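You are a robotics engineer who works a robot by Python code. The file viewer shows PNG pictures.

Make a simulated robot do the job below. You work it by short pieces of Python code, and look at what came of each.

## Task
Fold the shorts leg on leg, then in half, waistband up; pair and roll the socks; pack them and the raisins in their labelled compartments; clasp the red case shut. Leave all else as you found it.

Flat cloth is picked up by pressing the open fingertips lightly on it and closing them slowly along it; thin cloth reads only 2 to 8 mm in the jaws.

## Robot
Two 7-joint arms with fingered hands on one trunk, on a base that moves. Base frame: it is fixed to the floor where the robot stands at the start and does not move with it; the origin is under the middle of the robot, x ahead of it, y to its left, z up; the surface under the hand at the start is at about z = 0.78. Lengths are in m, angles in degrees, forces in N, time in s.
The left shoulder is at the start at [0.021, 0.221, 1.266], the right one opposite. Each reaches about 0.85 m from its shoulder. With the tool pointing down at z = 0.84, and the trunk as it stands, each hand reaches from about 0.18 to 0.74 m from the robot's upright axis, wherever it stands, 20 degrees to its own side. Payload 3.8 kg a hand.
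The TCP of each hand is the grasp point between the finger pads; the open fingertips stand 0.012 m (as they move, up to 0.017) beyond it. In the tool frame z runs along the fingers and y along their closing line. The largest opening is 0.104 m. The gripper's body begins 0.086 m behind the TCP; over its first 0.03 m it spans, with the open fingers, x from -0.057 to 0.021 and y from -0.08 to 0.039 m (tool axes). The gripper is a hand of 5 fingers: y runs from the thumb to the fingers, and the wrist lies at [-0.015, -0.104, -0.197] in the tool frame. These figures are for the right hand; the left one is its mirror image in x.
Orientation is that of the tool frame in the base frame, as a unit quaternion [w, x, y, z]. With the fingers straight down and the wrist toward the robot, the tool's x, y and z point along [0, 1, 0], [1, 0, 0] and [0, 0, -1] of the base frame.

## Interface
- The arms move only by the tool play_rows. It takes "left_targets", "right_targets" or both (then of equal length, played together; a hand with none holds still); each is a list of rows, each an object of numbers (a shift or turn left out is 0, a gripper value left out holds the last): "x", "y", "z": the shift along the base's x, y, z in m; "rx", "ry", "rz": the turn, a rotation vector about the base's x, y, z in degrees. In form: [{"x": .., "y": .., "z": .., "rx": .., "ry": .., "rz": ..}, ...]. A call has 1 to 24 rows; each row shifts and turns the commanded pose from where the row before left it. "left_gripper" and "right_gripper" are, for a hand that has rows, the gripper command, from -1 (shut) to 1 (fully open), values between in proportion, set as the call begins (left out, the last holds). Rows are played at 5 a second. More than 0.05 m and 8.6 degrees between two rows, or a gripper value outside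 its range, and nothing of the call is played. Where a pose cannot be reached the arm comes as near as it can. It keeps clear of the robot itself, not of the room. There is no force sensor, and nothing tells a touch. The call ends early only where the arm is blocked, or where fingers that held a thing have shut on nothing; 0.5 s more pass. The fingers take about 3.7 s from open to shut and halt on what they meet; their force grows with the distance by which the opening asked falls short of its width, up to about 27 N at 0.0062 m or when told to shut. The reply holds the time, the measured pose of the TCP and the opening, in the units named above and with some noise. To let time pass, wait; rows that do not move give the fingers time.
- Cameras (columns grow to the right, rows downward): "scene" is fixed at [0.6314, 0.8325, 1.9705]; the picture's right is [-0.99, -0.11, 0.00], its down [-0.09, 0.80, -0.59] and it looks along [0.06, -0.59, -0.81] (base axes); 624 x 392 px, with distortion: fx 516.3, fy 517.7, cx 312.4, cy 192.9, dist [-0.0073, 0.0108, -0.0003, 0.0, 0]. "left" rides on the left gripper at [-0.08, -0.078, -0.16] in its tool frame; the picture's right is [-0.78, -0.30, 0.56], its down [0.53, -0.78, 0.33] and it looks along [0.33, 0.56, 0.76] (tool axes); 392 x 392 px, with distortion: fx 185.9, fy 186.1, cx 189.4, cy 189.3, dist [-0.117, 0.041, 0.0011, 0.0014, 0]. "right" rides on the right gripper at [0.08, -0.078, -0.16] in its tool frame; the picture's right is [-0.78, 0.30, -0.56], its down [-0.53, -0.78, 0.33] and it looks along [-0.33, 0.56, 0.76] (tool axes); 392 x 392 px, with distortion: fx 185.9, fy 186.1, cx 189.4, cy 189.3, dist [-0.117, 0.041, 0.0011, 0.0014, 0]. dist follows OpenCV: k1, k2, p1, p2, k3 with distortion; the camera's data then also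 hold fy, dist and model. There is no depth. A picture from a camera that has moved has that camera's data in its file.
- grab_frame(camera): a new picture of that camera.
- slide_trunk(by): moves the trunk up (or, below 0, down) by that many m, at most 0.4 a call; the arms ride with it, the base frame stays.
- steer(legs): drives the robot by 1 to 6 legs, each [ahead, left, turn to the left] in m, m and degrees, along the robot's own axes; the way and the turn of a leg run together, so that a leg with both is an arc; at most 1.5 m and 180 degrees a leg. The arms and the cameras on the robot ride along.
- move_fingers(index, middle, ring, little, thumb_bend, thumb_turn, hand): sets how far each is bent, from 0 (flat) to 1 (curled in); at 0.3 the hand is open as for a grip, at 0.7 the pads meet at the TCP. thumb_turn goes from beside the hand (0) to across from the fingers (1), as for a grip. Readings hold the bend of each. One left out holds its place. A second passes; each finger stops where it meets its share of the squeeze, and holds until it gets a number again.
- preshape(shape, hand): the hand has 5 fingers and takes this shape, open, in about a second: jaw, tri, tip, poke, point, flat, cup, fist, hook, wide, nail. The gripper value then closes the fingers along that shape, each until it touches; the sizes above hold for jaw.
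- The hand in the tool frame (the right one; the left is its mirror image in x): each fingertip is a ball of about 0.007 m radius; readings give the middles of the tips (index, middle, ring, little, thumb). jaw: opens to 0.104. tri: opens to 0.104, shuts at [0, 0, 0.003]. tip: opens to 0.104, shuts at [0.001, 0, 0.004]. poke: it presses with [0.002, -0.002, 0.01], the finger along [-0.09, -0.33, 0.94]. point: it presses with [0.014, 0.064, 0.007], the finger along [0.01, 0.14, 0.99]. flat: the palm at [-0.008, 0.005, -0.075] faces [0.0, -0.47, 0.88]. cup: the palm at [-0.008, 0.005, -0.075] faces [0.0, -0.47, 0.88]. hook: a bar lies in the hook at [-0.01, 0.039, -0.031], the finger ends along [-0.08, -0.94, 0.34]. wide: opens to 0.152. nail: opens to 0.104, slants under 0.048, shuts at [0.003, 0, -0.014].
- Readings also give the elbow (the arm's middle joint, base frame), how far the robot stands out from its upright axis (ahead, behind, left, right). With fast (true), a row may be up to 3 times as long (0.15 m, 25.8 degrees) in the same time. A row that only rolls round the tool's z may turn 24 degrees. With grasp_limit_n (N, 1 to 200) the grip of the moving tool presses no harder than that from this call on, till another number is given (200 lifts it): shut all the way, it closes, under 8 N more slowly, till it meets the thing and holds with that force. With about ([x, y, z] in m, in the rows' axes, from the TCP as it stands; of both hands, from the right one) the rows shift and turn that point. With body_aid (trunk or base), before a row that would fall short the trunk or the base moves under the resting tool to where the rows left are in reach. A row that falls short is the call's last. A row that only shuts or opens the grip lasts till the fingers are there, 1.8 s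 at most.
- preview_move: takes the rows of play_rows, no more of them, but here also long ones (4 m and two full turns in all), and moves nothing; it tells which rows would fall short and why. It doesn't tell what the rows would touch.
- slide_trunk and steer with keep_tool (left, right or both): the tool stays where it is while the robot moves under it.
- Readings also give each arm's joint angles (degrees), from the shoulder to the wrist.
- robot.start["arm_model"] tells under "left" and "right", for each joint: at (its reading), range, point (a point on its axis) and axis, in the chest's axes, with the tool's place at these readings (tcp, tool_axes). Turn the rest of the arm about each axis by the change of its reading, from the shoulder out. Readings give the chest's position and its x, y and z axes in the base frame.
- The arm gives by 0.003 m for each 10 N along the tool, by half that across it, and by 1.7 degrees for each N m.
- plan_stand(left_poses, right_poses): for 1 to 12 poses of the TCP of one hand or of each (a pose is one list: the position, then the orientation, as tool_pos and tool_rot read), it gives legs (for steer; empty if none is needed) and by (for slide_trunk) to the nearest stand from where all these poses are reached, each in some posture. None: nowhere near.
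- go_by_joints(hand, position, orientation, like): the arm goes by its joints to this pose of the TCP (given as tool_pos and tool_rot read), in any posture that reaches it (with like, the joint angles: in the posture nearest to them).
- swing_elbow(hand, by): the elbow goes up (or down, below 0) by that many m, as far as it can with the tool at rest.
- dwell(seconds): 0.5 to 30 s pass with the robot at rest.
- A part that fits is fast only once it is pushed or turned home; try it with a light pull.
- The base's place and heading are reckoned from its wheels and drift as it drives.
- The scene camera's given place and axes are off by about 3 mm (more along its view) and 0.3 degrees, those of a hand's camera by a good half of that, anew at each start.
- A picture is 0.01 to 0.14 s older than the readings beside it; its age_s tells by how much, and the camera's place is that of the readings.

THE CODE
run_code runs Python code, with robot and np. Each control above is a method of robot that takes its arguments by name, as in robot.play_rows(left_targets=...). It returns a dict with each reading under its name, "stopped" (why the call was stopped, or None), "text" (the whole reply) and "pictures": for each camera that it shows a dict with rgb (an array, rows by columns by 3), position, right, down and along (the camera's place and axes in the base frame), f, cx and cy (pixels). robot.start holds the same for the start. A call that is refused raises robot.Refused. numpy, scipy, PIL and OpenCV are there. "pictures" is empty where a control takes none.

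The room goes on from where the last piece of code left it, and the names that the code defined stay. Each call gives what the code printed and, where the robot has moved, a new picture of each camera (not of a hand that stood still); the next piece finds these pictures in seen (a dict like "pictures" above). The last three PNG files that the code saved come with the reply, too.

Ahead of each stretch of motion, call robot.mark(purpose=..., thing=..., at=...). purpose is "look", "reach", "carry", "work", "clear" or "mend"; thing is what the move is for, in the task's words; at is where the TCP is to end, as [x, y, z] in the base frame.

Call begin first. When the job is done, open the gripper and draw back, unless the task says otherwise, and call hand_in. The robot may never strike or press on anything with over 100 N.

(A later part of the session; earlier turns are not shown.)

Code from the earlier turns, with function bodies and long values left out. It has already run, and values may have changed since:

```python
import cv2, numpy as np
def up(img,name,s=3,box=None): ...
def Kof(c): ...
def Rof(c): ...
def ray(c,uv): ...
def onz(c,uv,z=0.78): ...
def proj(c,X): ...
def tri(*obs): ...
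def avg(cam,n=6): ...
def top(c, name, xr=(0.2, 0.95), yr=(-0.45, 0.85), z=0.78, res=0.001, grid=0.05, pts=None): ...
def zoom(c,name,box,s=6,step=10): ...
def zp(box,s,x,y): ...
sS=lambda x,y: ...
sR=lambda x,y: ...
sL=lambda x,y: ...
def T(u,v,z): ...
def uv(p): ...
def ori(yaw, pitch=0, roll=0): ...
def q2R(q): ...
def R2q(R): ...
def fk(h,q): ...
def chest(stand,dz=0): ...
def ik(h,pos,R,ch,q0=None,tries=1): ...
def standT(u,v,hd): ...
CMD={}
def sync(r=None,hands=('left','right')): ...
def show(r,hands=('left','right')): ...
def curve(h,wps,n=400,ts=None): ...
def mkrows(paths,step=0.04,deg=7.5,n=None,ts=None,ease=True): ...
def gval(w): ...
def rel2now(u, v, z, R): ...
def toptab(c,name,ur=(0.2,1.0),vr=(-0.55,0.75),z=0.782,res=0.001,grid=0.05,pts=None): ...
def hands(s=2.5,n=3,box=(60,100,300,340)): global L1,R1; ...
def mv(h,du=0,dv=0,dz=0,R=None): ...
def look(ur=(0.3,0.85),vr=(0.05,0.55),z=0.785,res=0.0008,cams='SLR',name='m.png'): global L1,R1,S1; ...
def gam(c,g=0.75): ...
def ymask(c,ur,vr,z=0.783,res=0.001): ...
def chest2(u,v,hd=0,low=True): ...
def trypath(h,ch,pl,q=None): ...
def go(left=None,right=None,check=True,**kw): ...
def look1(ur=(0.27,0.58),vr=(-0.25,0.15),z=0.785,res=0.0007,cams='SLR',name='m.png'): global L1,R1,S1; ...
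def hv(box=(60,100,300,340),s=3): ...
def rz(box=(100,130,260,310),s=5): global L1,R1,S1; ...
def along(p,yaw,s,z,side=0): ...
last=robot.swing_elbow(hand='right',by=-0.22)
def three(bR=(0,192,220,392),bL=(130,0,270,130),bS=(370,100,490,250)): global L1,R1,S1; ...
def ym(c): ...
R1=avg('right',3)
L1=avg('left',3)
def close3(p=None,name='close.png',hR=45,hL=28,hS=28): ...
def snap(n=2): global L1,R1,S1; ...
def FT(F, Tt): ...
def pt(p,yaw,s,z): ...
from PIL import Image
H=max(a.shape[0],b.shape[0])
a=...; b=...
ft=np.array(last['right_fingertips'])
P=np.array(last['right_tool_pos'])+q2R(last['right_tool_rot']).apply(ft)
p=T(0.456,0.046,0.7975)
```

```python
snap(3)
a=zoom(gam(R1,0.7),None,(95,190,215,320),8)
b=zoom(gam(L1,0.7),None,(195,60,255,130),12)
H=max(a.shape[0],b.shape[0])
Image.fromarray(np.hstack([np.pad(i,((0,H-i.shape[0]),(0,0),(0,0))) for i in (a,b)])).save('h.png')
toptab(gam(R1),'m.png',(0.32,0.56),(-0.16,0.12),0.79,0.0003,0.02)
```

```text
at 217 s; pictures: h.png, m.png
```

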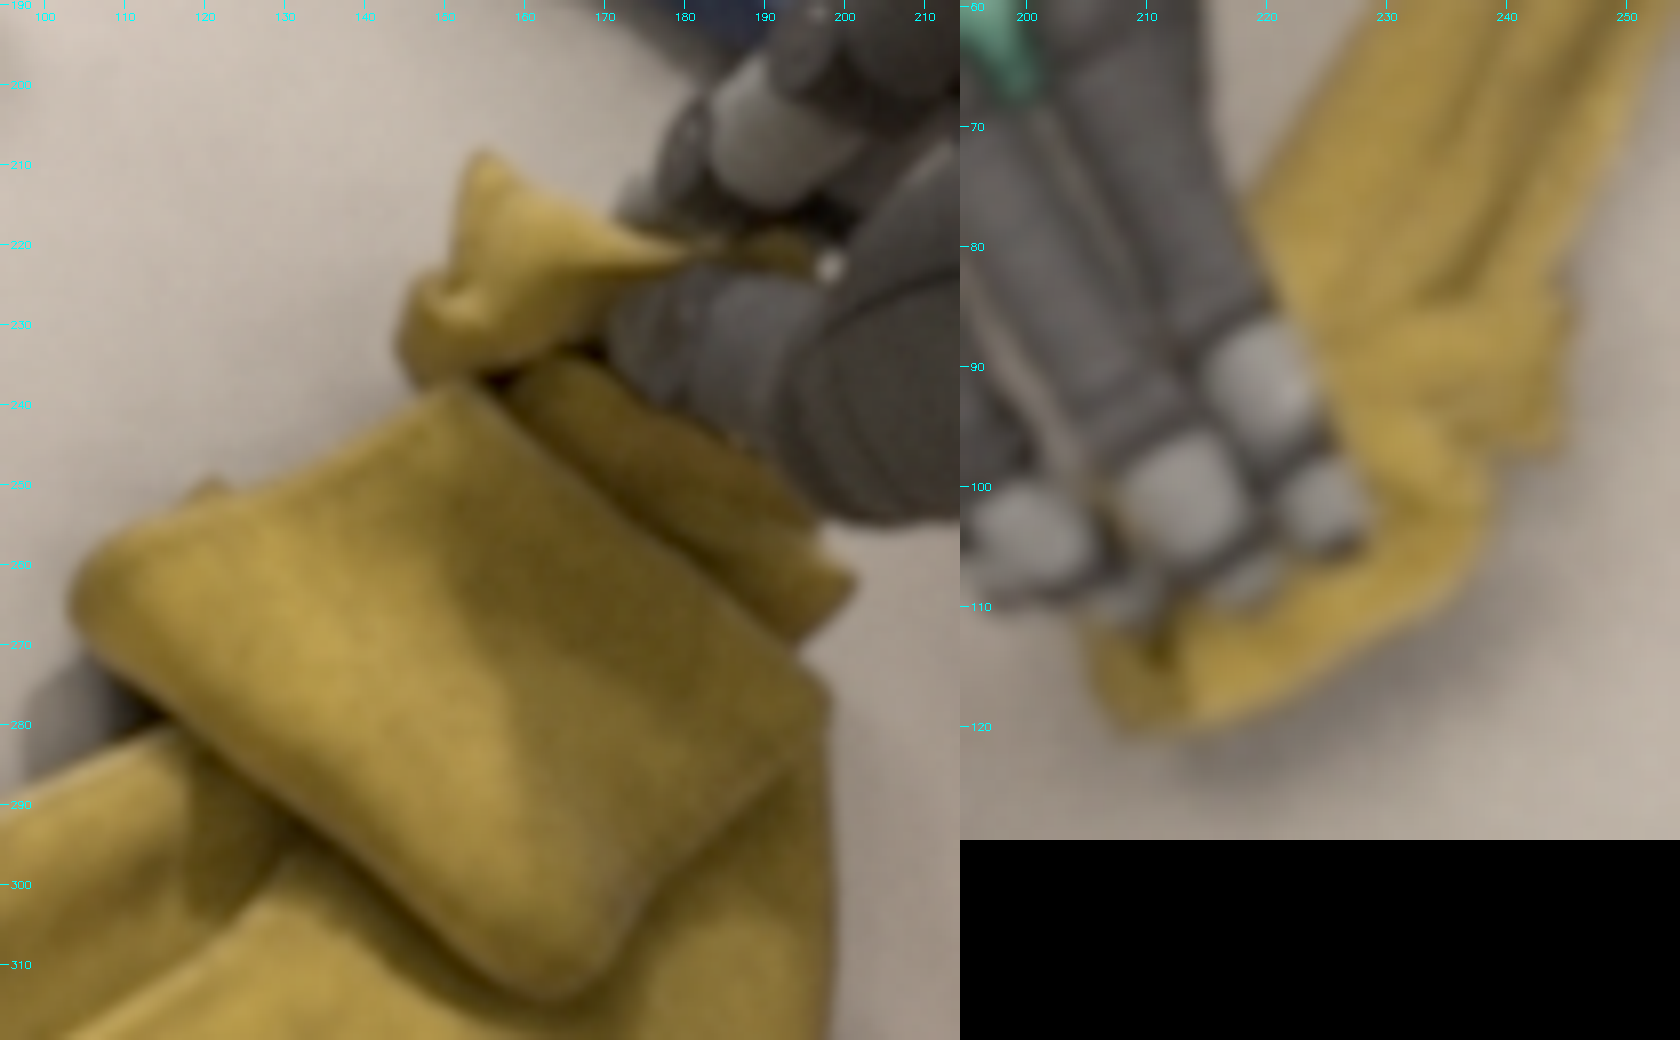

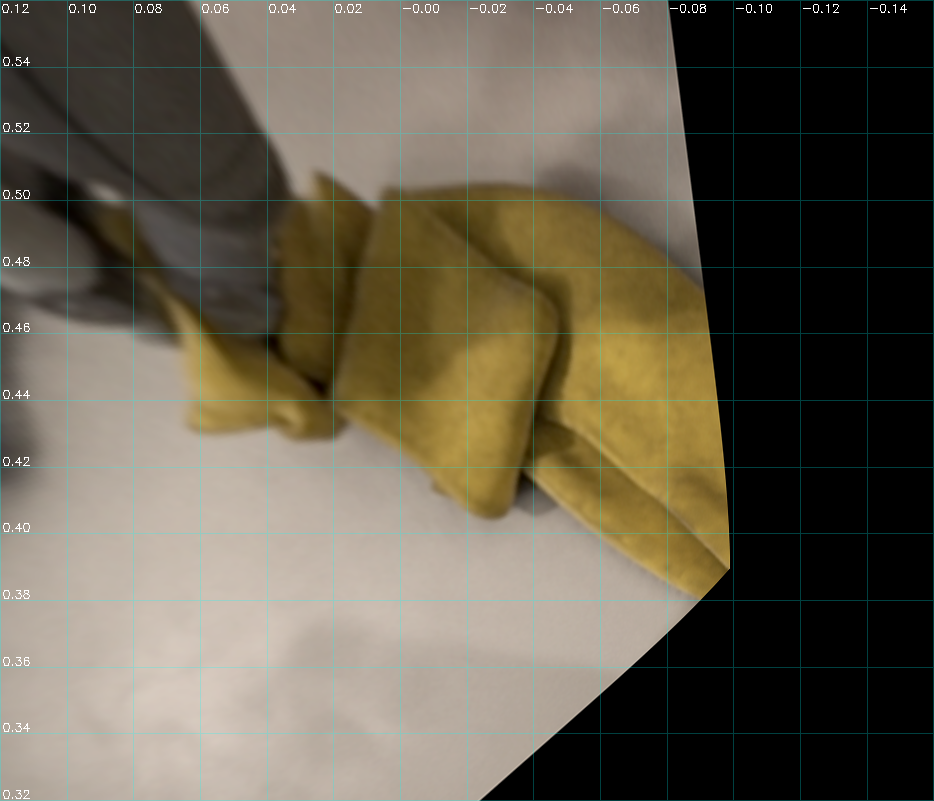

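```python
go(right=[(T(0.456,0.008,0.850),ori(90,30))],n=4)
def two(bR=(95,190,215,320),bL=(195,50,255,130),n=2):
    snap(n)
    a=zoom(gam(R1,0.7),None,bR,7)
    b=zoom(gam(L1,0.7),None,bL,11)
    H=max(a.shape[0],b.shape[0])
    Image.fromarray(np.hstack([np.pad(i,((0,H-i.shape[0]),(0,0),(0,0))) for i in (a,b)])).save('h.png')
two((95,195,215,345))
```

```text
4 rows
t 218.2 stopped None base [0.0302, 0.1054, 1.6] chest [0.0362, 0.1043, 1.1663]
  right uvz [0.4557 0.0073 0.85  ] err mm [-0.3 -0.7  0. ] deg [-0.  -0.4 -0.1] w 0.0 bend [0.68, 0.71, 0.72, 0.72, 0.7, 1.0] q [37, 38, -42, 96, 109, -67, -74]
at 218 s; pictures: scene, right, h.png
```

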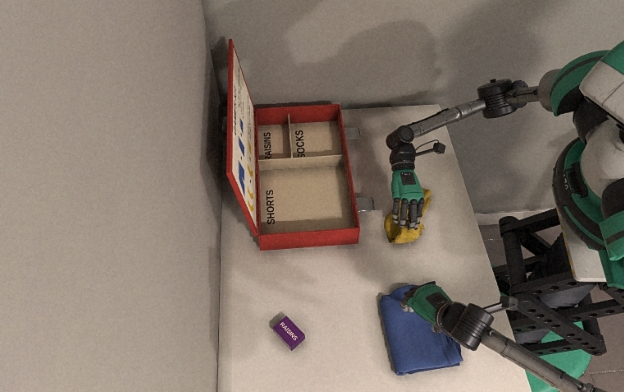

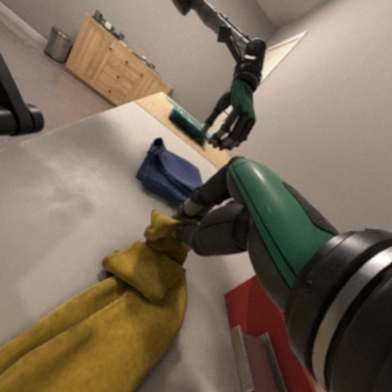

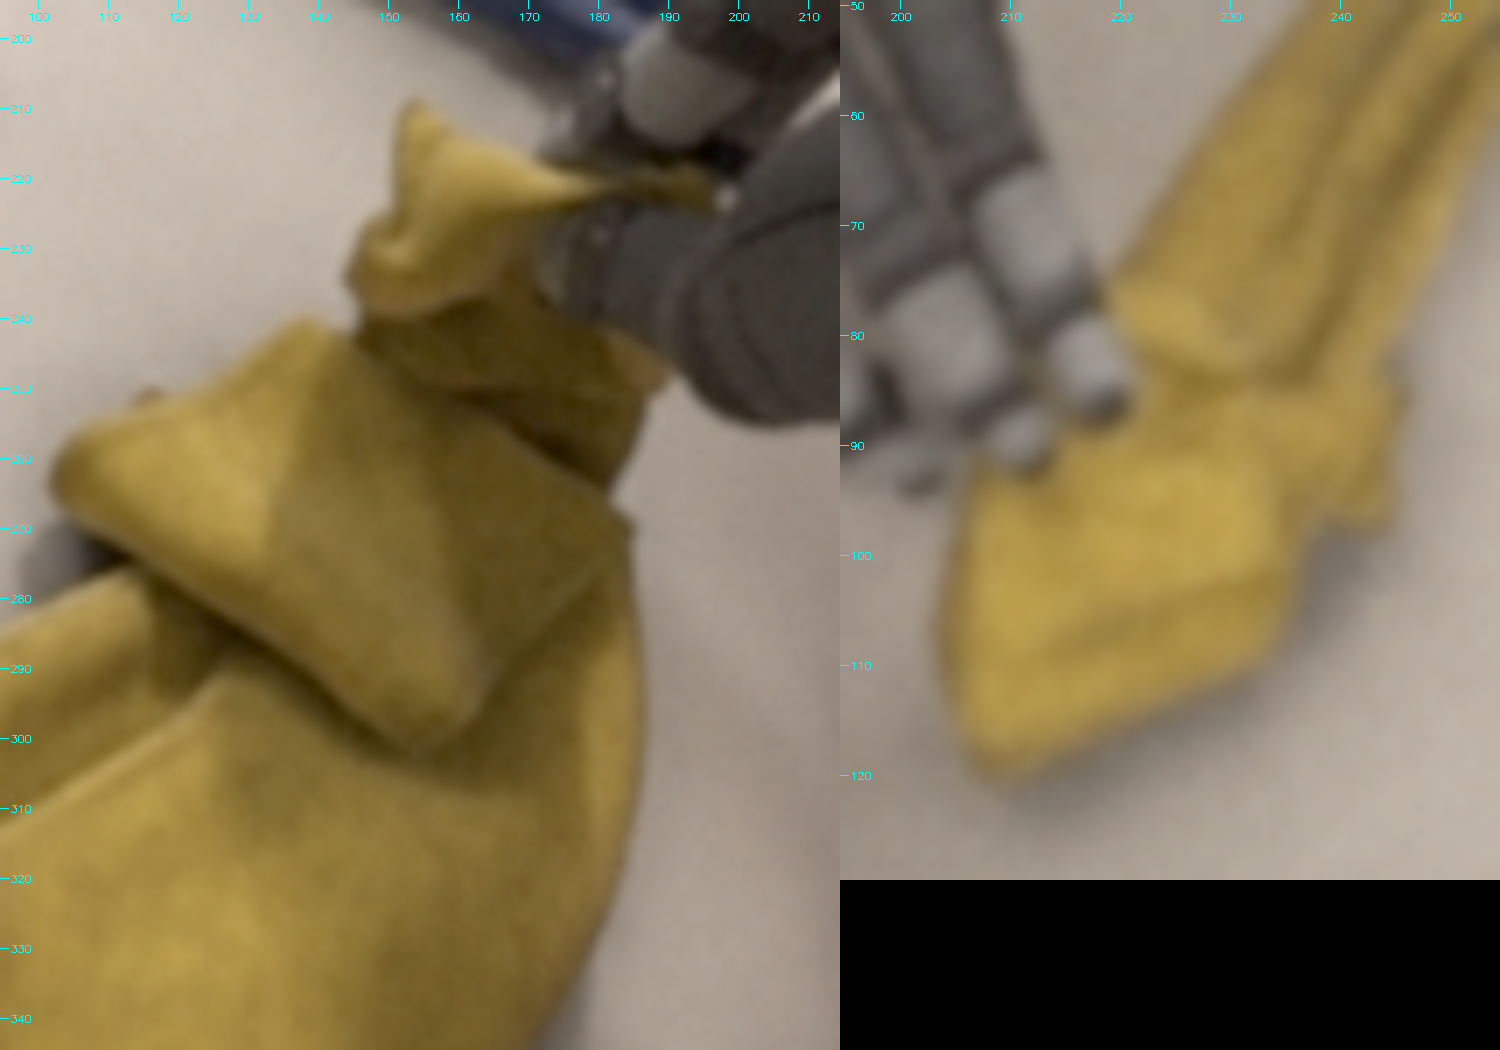

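```python
go(right=[(T(0.450,-0.025,0.845),ori(85,38)),(T(0.441,-0.055,0.818),ori(78,42))],n=6)
two((95,175,225,325),(195,45,260,125))
```

```text
6 rows
t 219.8 stopped None base [0.0302, 0.1054, 1.6] chest [0.0361, 0.1042, 1.1663]
  right uvz [ 0.4409 -0.0561  0.8183] err mm [-0.1 -1.1  0.3] deg [ 0.1 -0.3 -0.2] w 0.0 bend [0.68, 0.71, 0.72, 0.72, 0.7, 1.0] q [18, 43, -28, 95, 123, -63, -90]
at 220 s; pictures: scene, right, h.png
```

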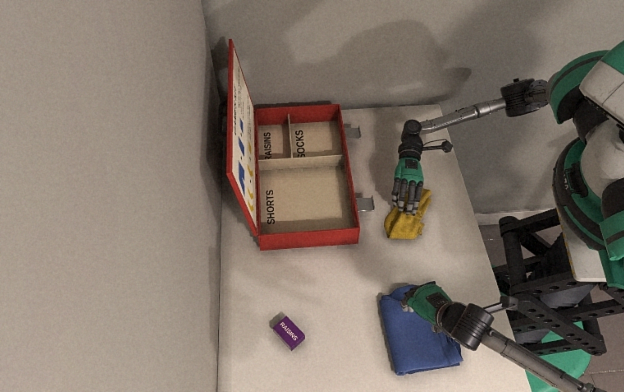

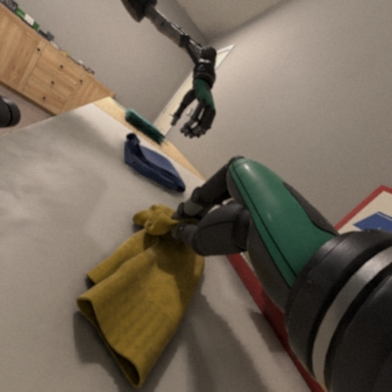

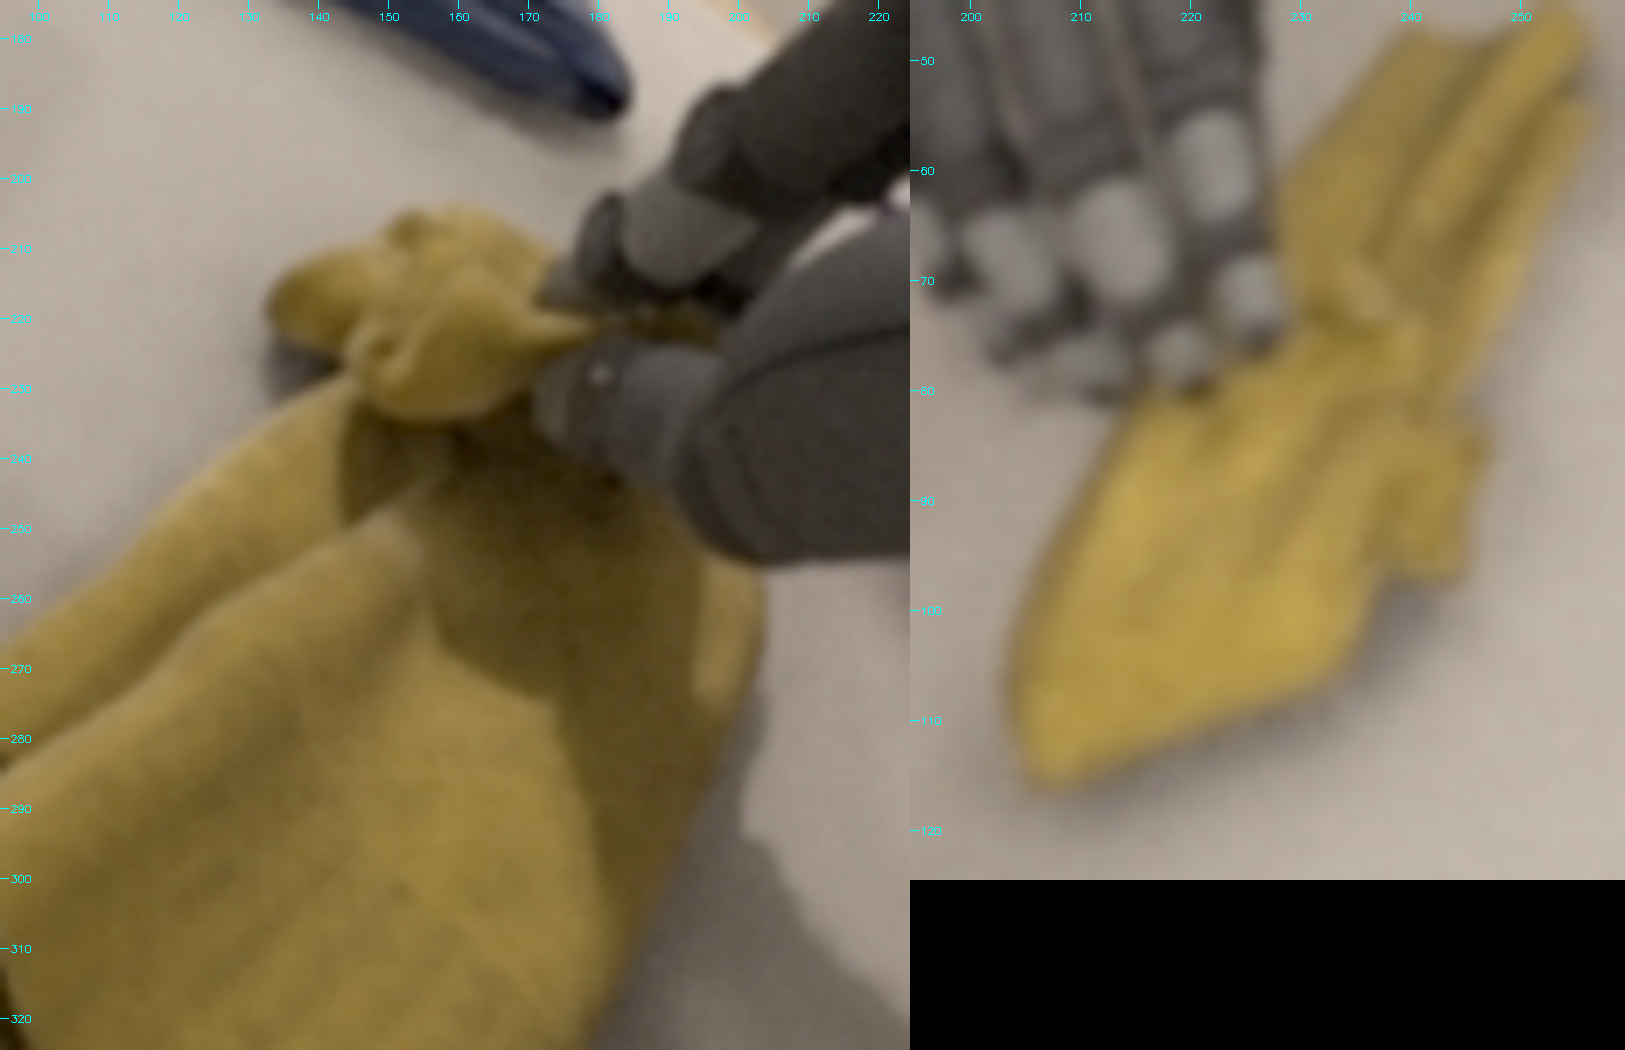

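```python
w1=FT((0.443,-0.047,0.808),(0.434,-0.089,0.801)); print(w1[1:])
go(right=[w1[0],w1[0]],rw=0.03,n=7,ease=False,quiet=True)
robot.mark(purpose='reach',thing='socks',at=T(0.46,0.015,0.80).tolist())
go(right=[(T(0.440,-0.068,0.828),ori(78,6)),(T(0.455,0.005,0.838),ori(82,-10))],n=6)
two((70,175,225,345),(195,45,260,135))
toptab(gam(R1),'m.png',(0.34,0.56),(-0.12,0.08),0.795,0.0003,0.02)
```

```text
(np.float64(0.029020110293977892), np.float64(77.9), np.float64(10.6))
6 rows
t 223.3 stopped None base [0.0302, 0.1054, 1.5] chest [0.037, 0.1049, 1.1655]
  right uvz [0.4548 0.0049 0.8383] err mm [-0.2 -0.1  0.3] deg [-0.1 -0.1 -0.2] w 0.031 bend [0.58, 0.58, 0.59, 0.59, 0.58, 1.0] q [53, 32, -58, 106, 70, -80, -32]
at 223 s; pictures: scene, right, h.png, m.png
```

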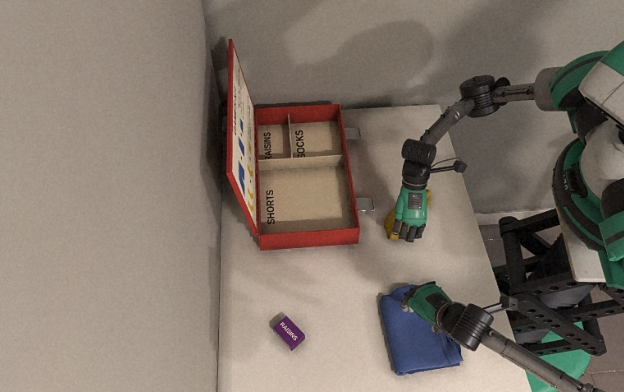

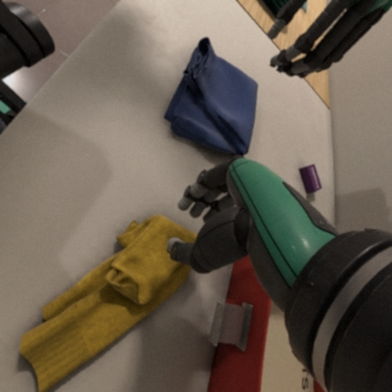

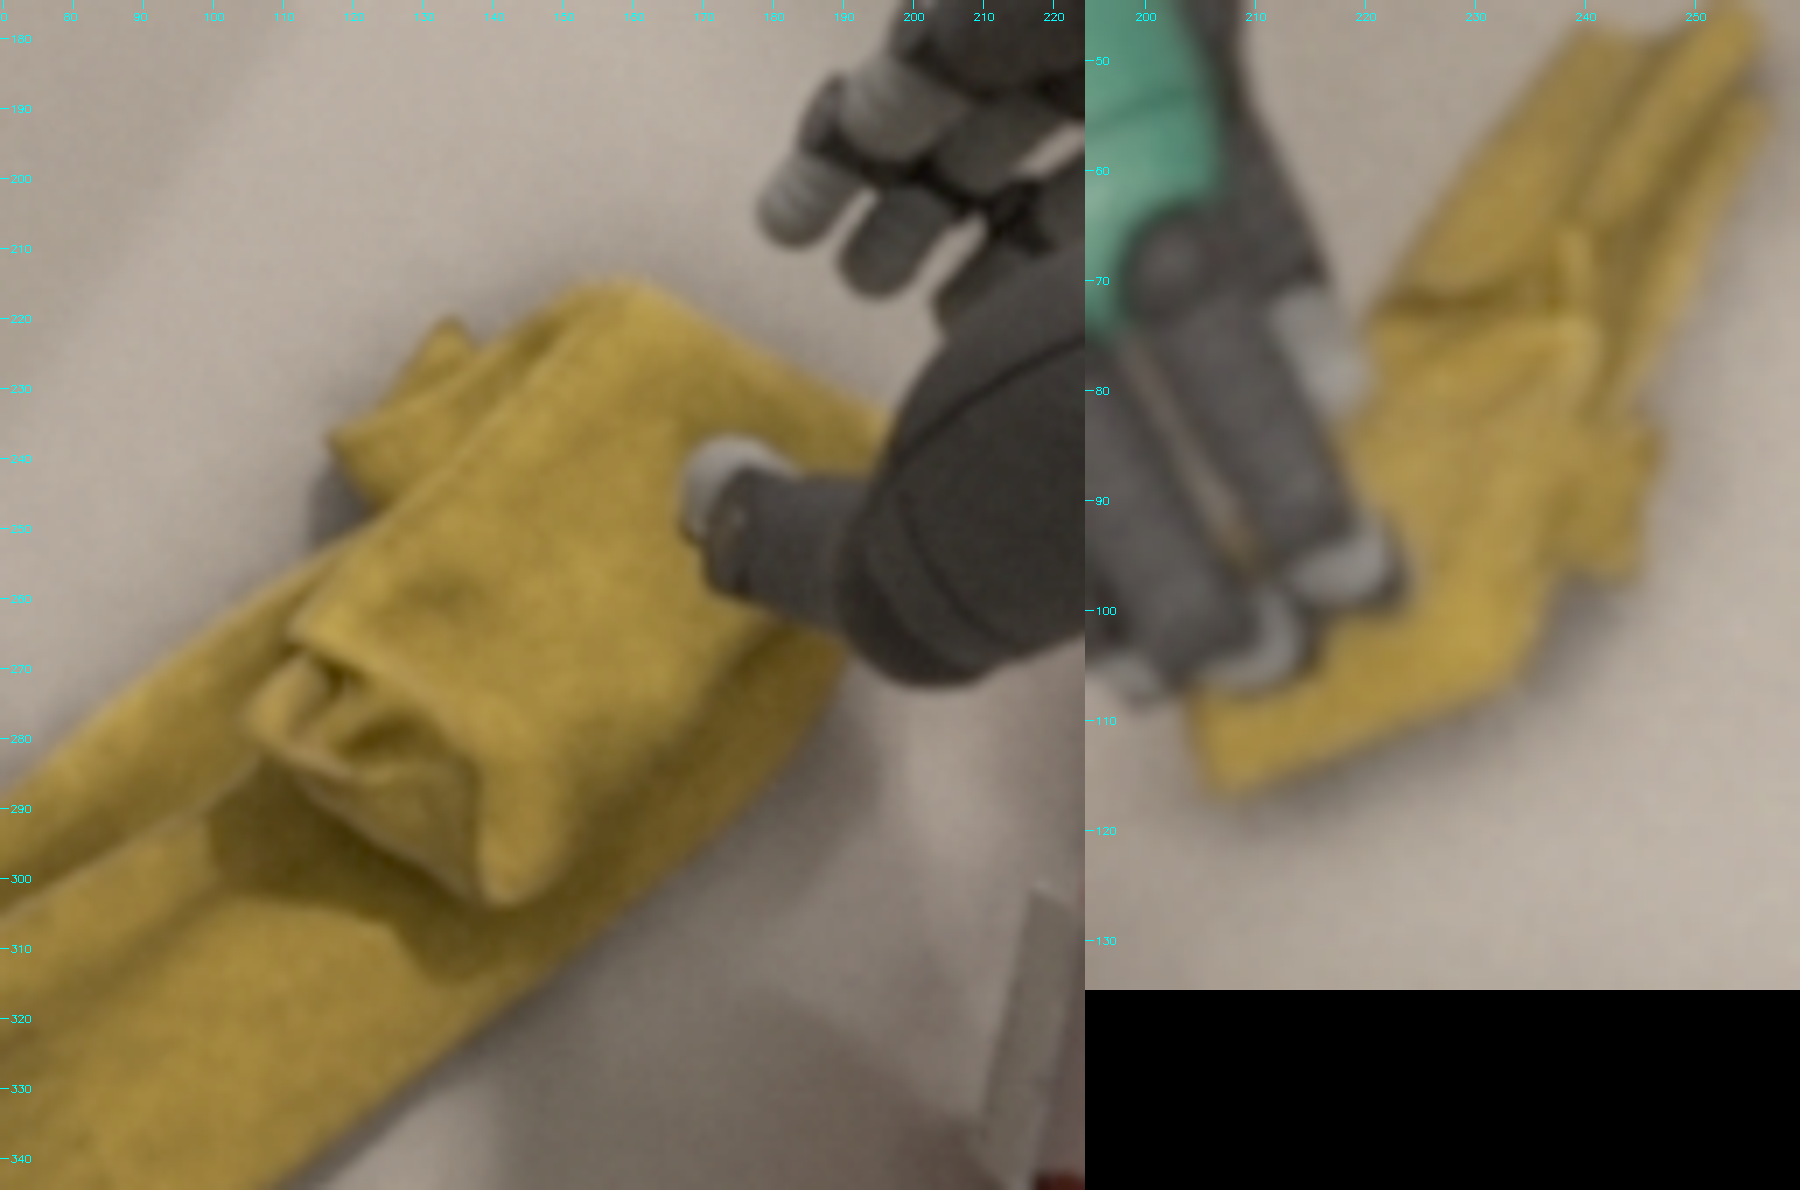

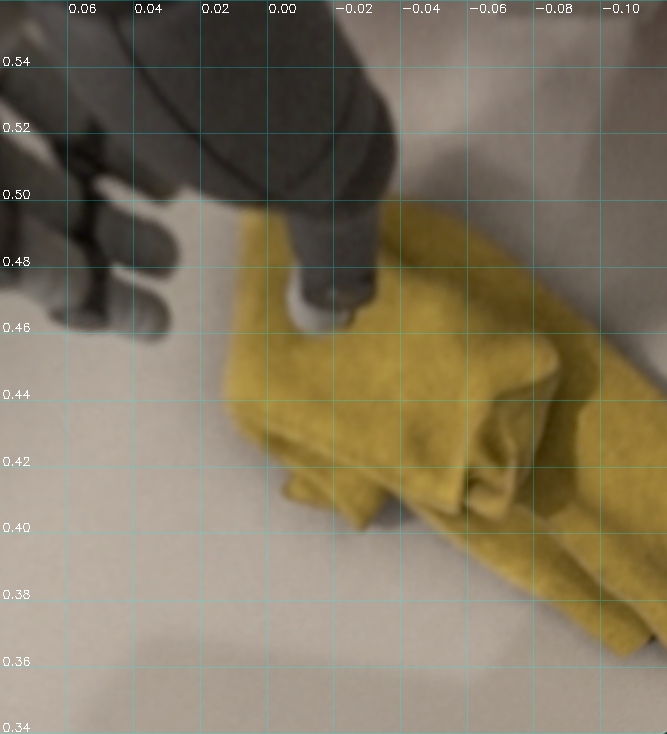

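```python
snap(6)
a=zoom(gam(R1,0.7),None,(95,245,160,320),13,5)
b=zoom(gam(L1,0.7),None,(212,55,255,103),20,5)
H=max(a.shape[0],b.shape[0])
Image.fromarray(np.hstack([np.pad(i,((0,H-i.shape[0]),(0,0),(0,0))) for i in (a,b)])).save('h.png')
ft=np.array(last['right_fingertips']); P=np.array(last['right_tool_pos'])+q2R(last['right_tool_rot']).apply(ft)
for q in P: print(uv(q),proj(R1,q).round(1),proj(L1,q).round(1))
for nm,a in (('ridge near',(111,264)),('corner',(105,277)),('ridge far',(140,275)),('far front',(142,302)),('mid',(121,285)),('A apex near',(116.5,237)),('A toe',(134,220)),('rear near',(157,215))):
    print(nm,[ (z,(proj(L1,onz(R1,a,z))[0]-[5.5,0]).round(1).tolist()) for z in (0.785,0.795,0.805,0.815,0.825)])
```

```text
[0.4518 0.0267 0.8307] [[185.7 204.3]] [[226.4  97.6]]
[0.4688 0.0244 0.8307] [[197.6 211.8]] [[218.1 101.1]]
[0.4856 0.022  0.835 ] [[210.8 218.7]] [[209.4 102.8]]
[0.5008 0.0249 0.846 ] [[227.5 220.4]] [[199.9 103.8]]
[ 0.4519 -0.0184  0.8393] [[177.2 245.2]] [[221.2  79.8]]
ridge near [(0.785, [242.2, 77.8]), (0.795, [241.5, 74.1]), (0.805, [240.9, 70.3]), (0.815, [240.2, 66.3]), (0.825, [239.5, 62.1])]
corner [(0.785, [241.3, 73.7]), (0.795, [240.7, 70.2]), (0.805, [240.1, 66.5]), (0.815, [239.4, 62.7]), (0.825, [238.7, 58.7])]
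ridge far [(0.785, [226.9, 85.0]), (0.795, [226.7, 81.3]), (0.805, [226.4, 77.4]), (0.815, [226.1, 73.4]), (0.825, [225.8, 69.2])]
far front [(0.785, [220.1, 80.5]), (0.795, [220.0, 77.1]), (0.805, [219.9, 73.5]), (0.815, [219.8, 69.7]), (0.825, [219.7, 65.8])]
mid [(0.785, [232.8, 77.2]), (0.795, [232.4, 73.7]), (0.805, [232.0, 70.0]), (0.815, [231.6, 66.2]), (0.825, [231.1, 62.1])]
A apex near [(0.785, [247.3, 84.7]), (0.795, [246.5, 80.7]), (0.805, [245.7, 76.5]), (0.815, [244.8, 72.2]), (0.825, [243.9, 67.6])]
A toe [(0.785, [244.4, 94.9]), (0.795, [243.7, 90.6]), (0.805, [242.9, 86.0]), (0.815, [242.1, 81.3]), (0.825, [241.3, 76.4])]
rear near [(0.785, [234.4, 105.6]), (0.795, [234.0, 101.0]), (0.805, [233.5, 96.2]), (0.815, [233.0, 91.2]), (0.825, [232.5, 86.0])]
at 223 s; pictures: h.png
```

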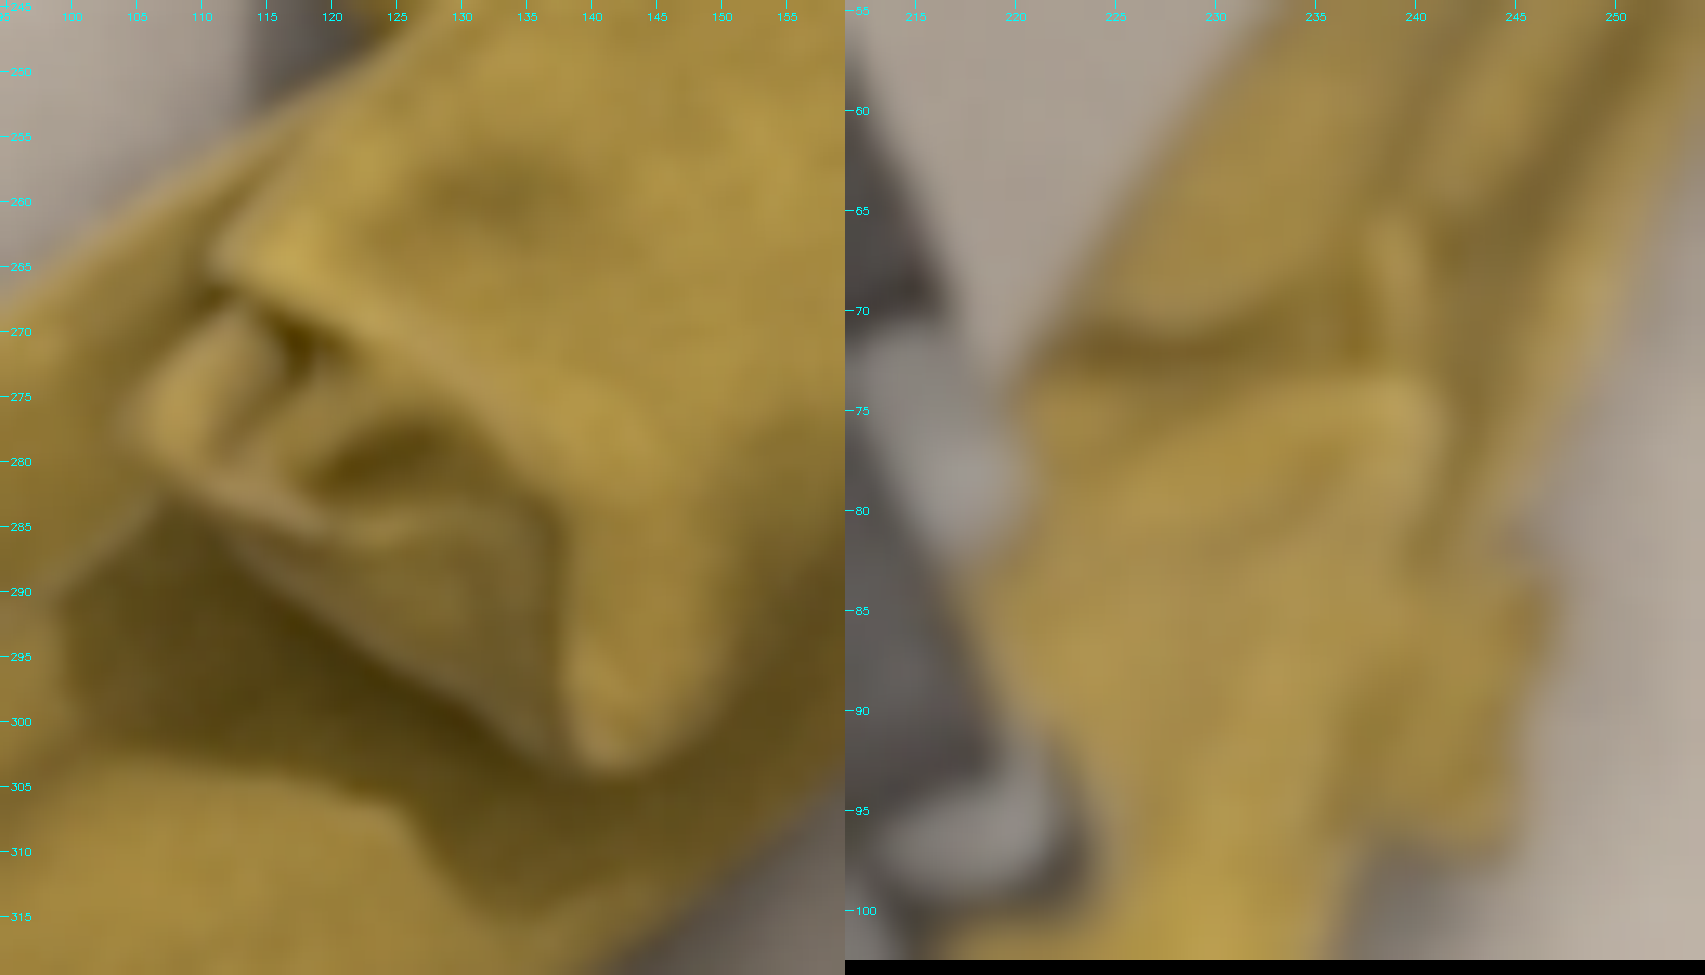

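```python
c=np.array([0.460,0.0]); yw=82
P=lambda s,z:pt(c,yw,s,z)
w0=FT(P(0.026,0.797),P(-0.038,0.812)); w1=FT(P(0.026,0.7862),P(-0.038,0.7955))
print(w0[1:],w1[1:])
robot.mark(purpose='reach',thing='socks',at=w1[0][0].tolist())
go(right=[w0[0],w1[0]],rw=0.05,n=6,quiet=True)
w2=FT(P(0.026,0.7860),P(-0.017,0.7935)); w3=FT(P(0.012,0.7858),P(-0.017,0.7915)); w4=FT(P(-0.002,0.7865),P(-0.016,0.7915))
print(w2[1:],w3[1:],w4[1:])
robot.mark(purpose='work',thing='socks',at=w4[0][0].tolist())
go(right=[w2[0],w3[0],w4[0],w4[0]],rw=0,n=11,ts=[4,7,9.5,11],ease=False)
two((70,175,225,345),(195,45,260,135))
```

```text
(np.float64(0.051234313718179186), np.float64(82.0), np.float64(-12.3)) (np.float64(0.05017217330506221), np.float64(82.0), np.float64(-7.4))
(np.float64(0.029149169522454825), np.float64(82.0), np.float64(-8.6)) (np.float64(0.015054864235858017), np.float64(82.1), np.float64(-9.2)) (np.float64(0.00036606874731850633), np.float64(82.2), np.float64(-15.6))
11 rows
t 227.7 stopped None base [0.0302, 0.1054, 1.5] chest [0.0366, 0.1047, 1.1654]
  right uvz [ 0.4585 -0.0084  0.7937] err mm [-0.4 -0.5  1.3] deg [-0.  -0.5 -0. ] w 0.0 bend [0.68, 0.7, 0.71, 0.72, 0.67, 1.0] q [53, 31, -63, 101, 65, -79, -34]
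at 229 s; pictures: scene, right, h.png
```

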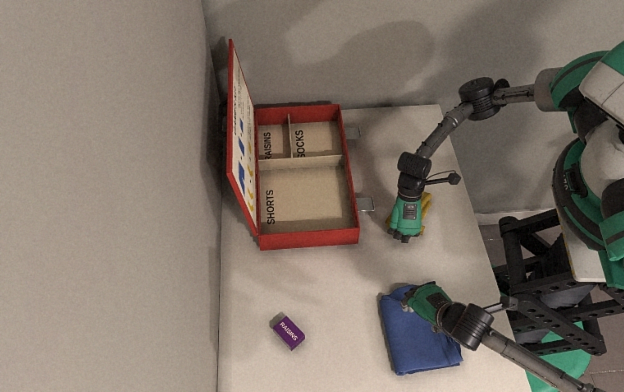

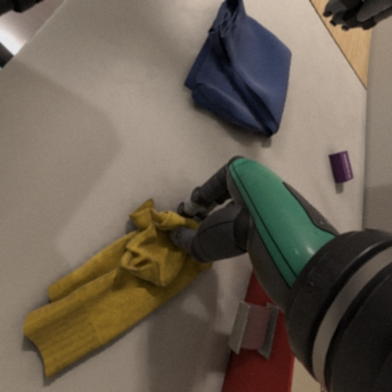

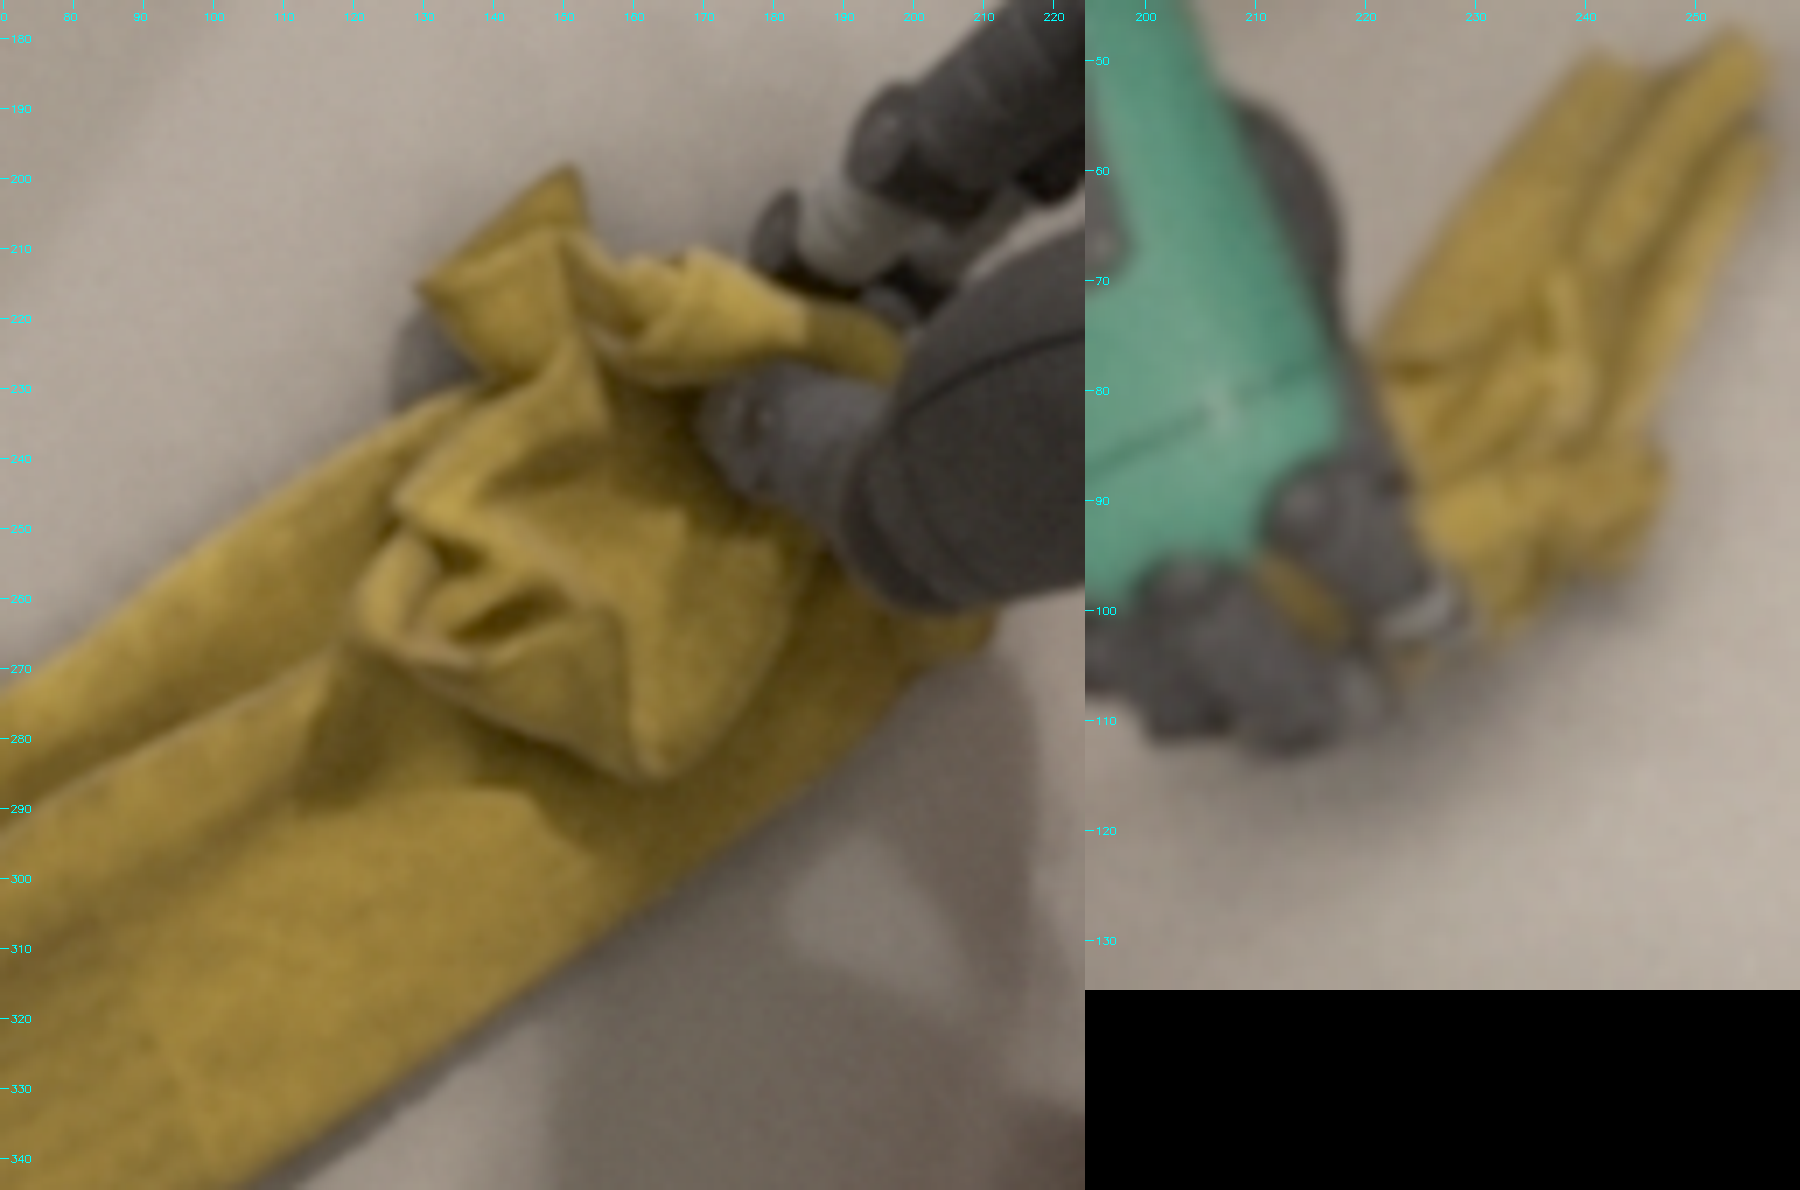

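```python
robot.mark(purpose='work',thing='socks',at=T(0.42,-0.09,0.815).tolist())
go(right=[(T(0.455,-0.015,0.825),ori(78,0)),(T(0.443,-0.042,0.848),ori(70,20))],n=6)
two((80,175,225,325),(195,45,265,125))
```

```text
6 rows
t 230.7 stopped None base [0.0302, 0.1054, 1.6] chest [0.0367, 0.1044, 1.1654]
  right uvz [ 0.4429 -0.0429  0.8488] err mm [-0.1 -0.9  0.8] deg [-0.  -0.1 -0.3] w 0.0 bend [0.68, 0.69, 0.71, 0.72, 0.68, 1.0] q [29, 53, -39, 115, 94, -51, -50]
at 231 s; pictures: scene, right, h.png
```

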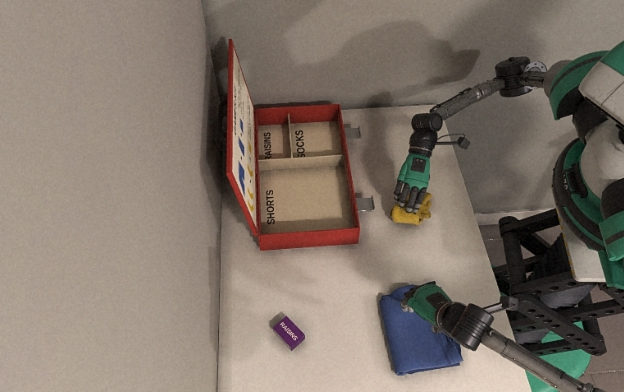

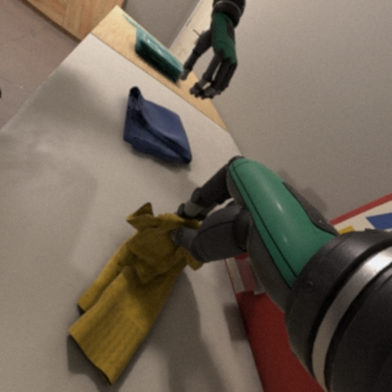

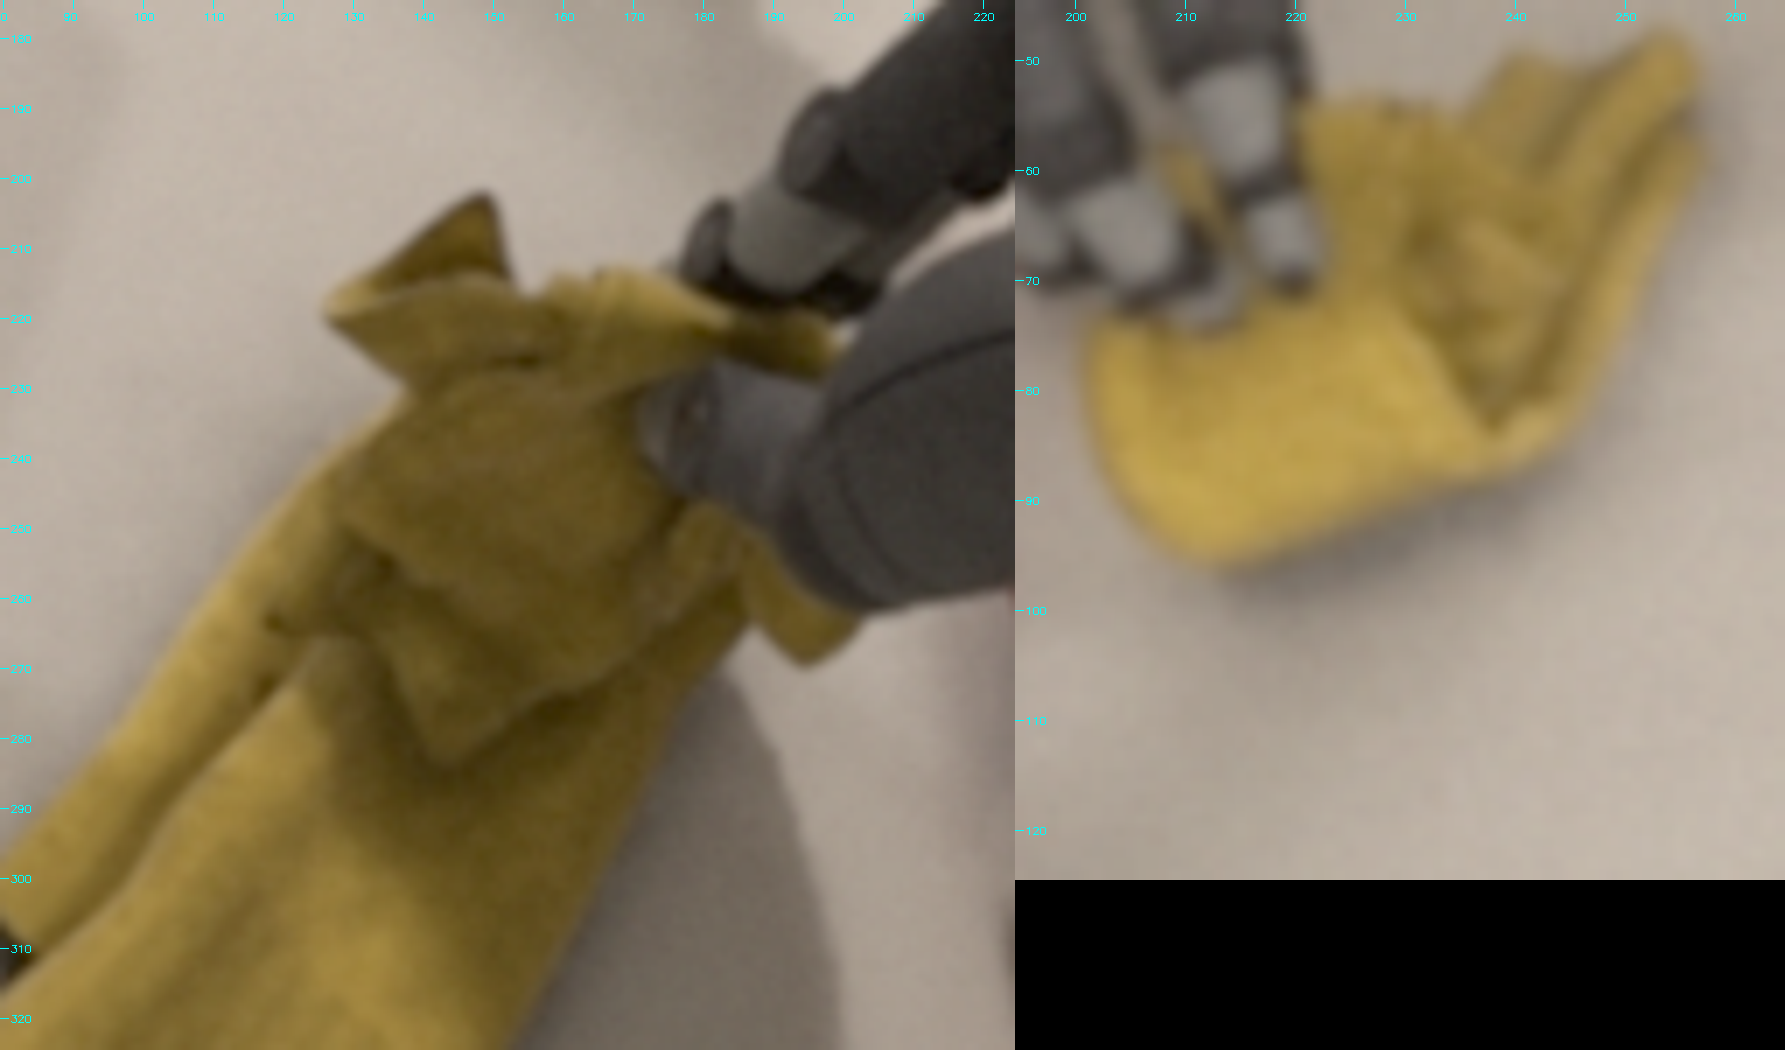

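```python
for nm,a in (('far corner',(143,283)),('near corner',(119,265)),('ridge near',(127,247)),('A apex',(126,219)),('A toe',(149,202)),('A cuff near',(69,332)),('A cuff far',(113,383)),('B cuff near',(77,303))):
    print(nm,[uv(onz(R1,a,z)).round(3).tolist() for z in (0.783,0.795,0.81)])
for a in ((213,96),(238,87)): print(uv(onz(L1,(a[0]+5.5,a[1]),0.79)))
toptab(gam(R1),'m.png',(0.3,0.54),(-0.22,0.04),0.785,0.0003,0.02)
Image.fromarray(zoom(gam(R1,0.6),None,(60,190,215,392),5)).save('h.png')
```

```text
far corner [[0.427, -0.084, 0.783], [0.42, -0.087, 0.795], [0.412, -0.091, 0.81]]
near corner [[0.4, -0.066, 0.783], [0.395, -0.07, 0.795], [0.389, -0.076, 0.81]]
ridge near [[0.408, -0.045, 0.783], [0.403, -0.051, 0.795], [0.396, -0.058, 0.81]]
A apex [[0.407, -0.009, 0.783], [0.401, -0.017, 0.795], [0.395, -0.027, 0.81]]
A toe [[0.441, 0.028, 0.783], [0.434, 0.018, 0.795], [0.424, 0.005, 0.81]]
A cuff near [[0.361, -0.12, 0.783], [0.359, -0.121, 0.795], [0.356, -0.122, 0.81]]
A cuff far [[0.398, -0.156, 0.783], [0.393, -0.155, 0.795], [0.387, -0.153, 0.81]]
B cuff near [[0.364, -0.101, 0.783], [0.361, -0.103, 0.795], [0.358, -0.106, 0.81]]
[ 0.4793 -0.0423  0.79  ]
[ 0.4214 -0.0293  0.79  ]
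at 231 s; pictures: m.png, h.png
```

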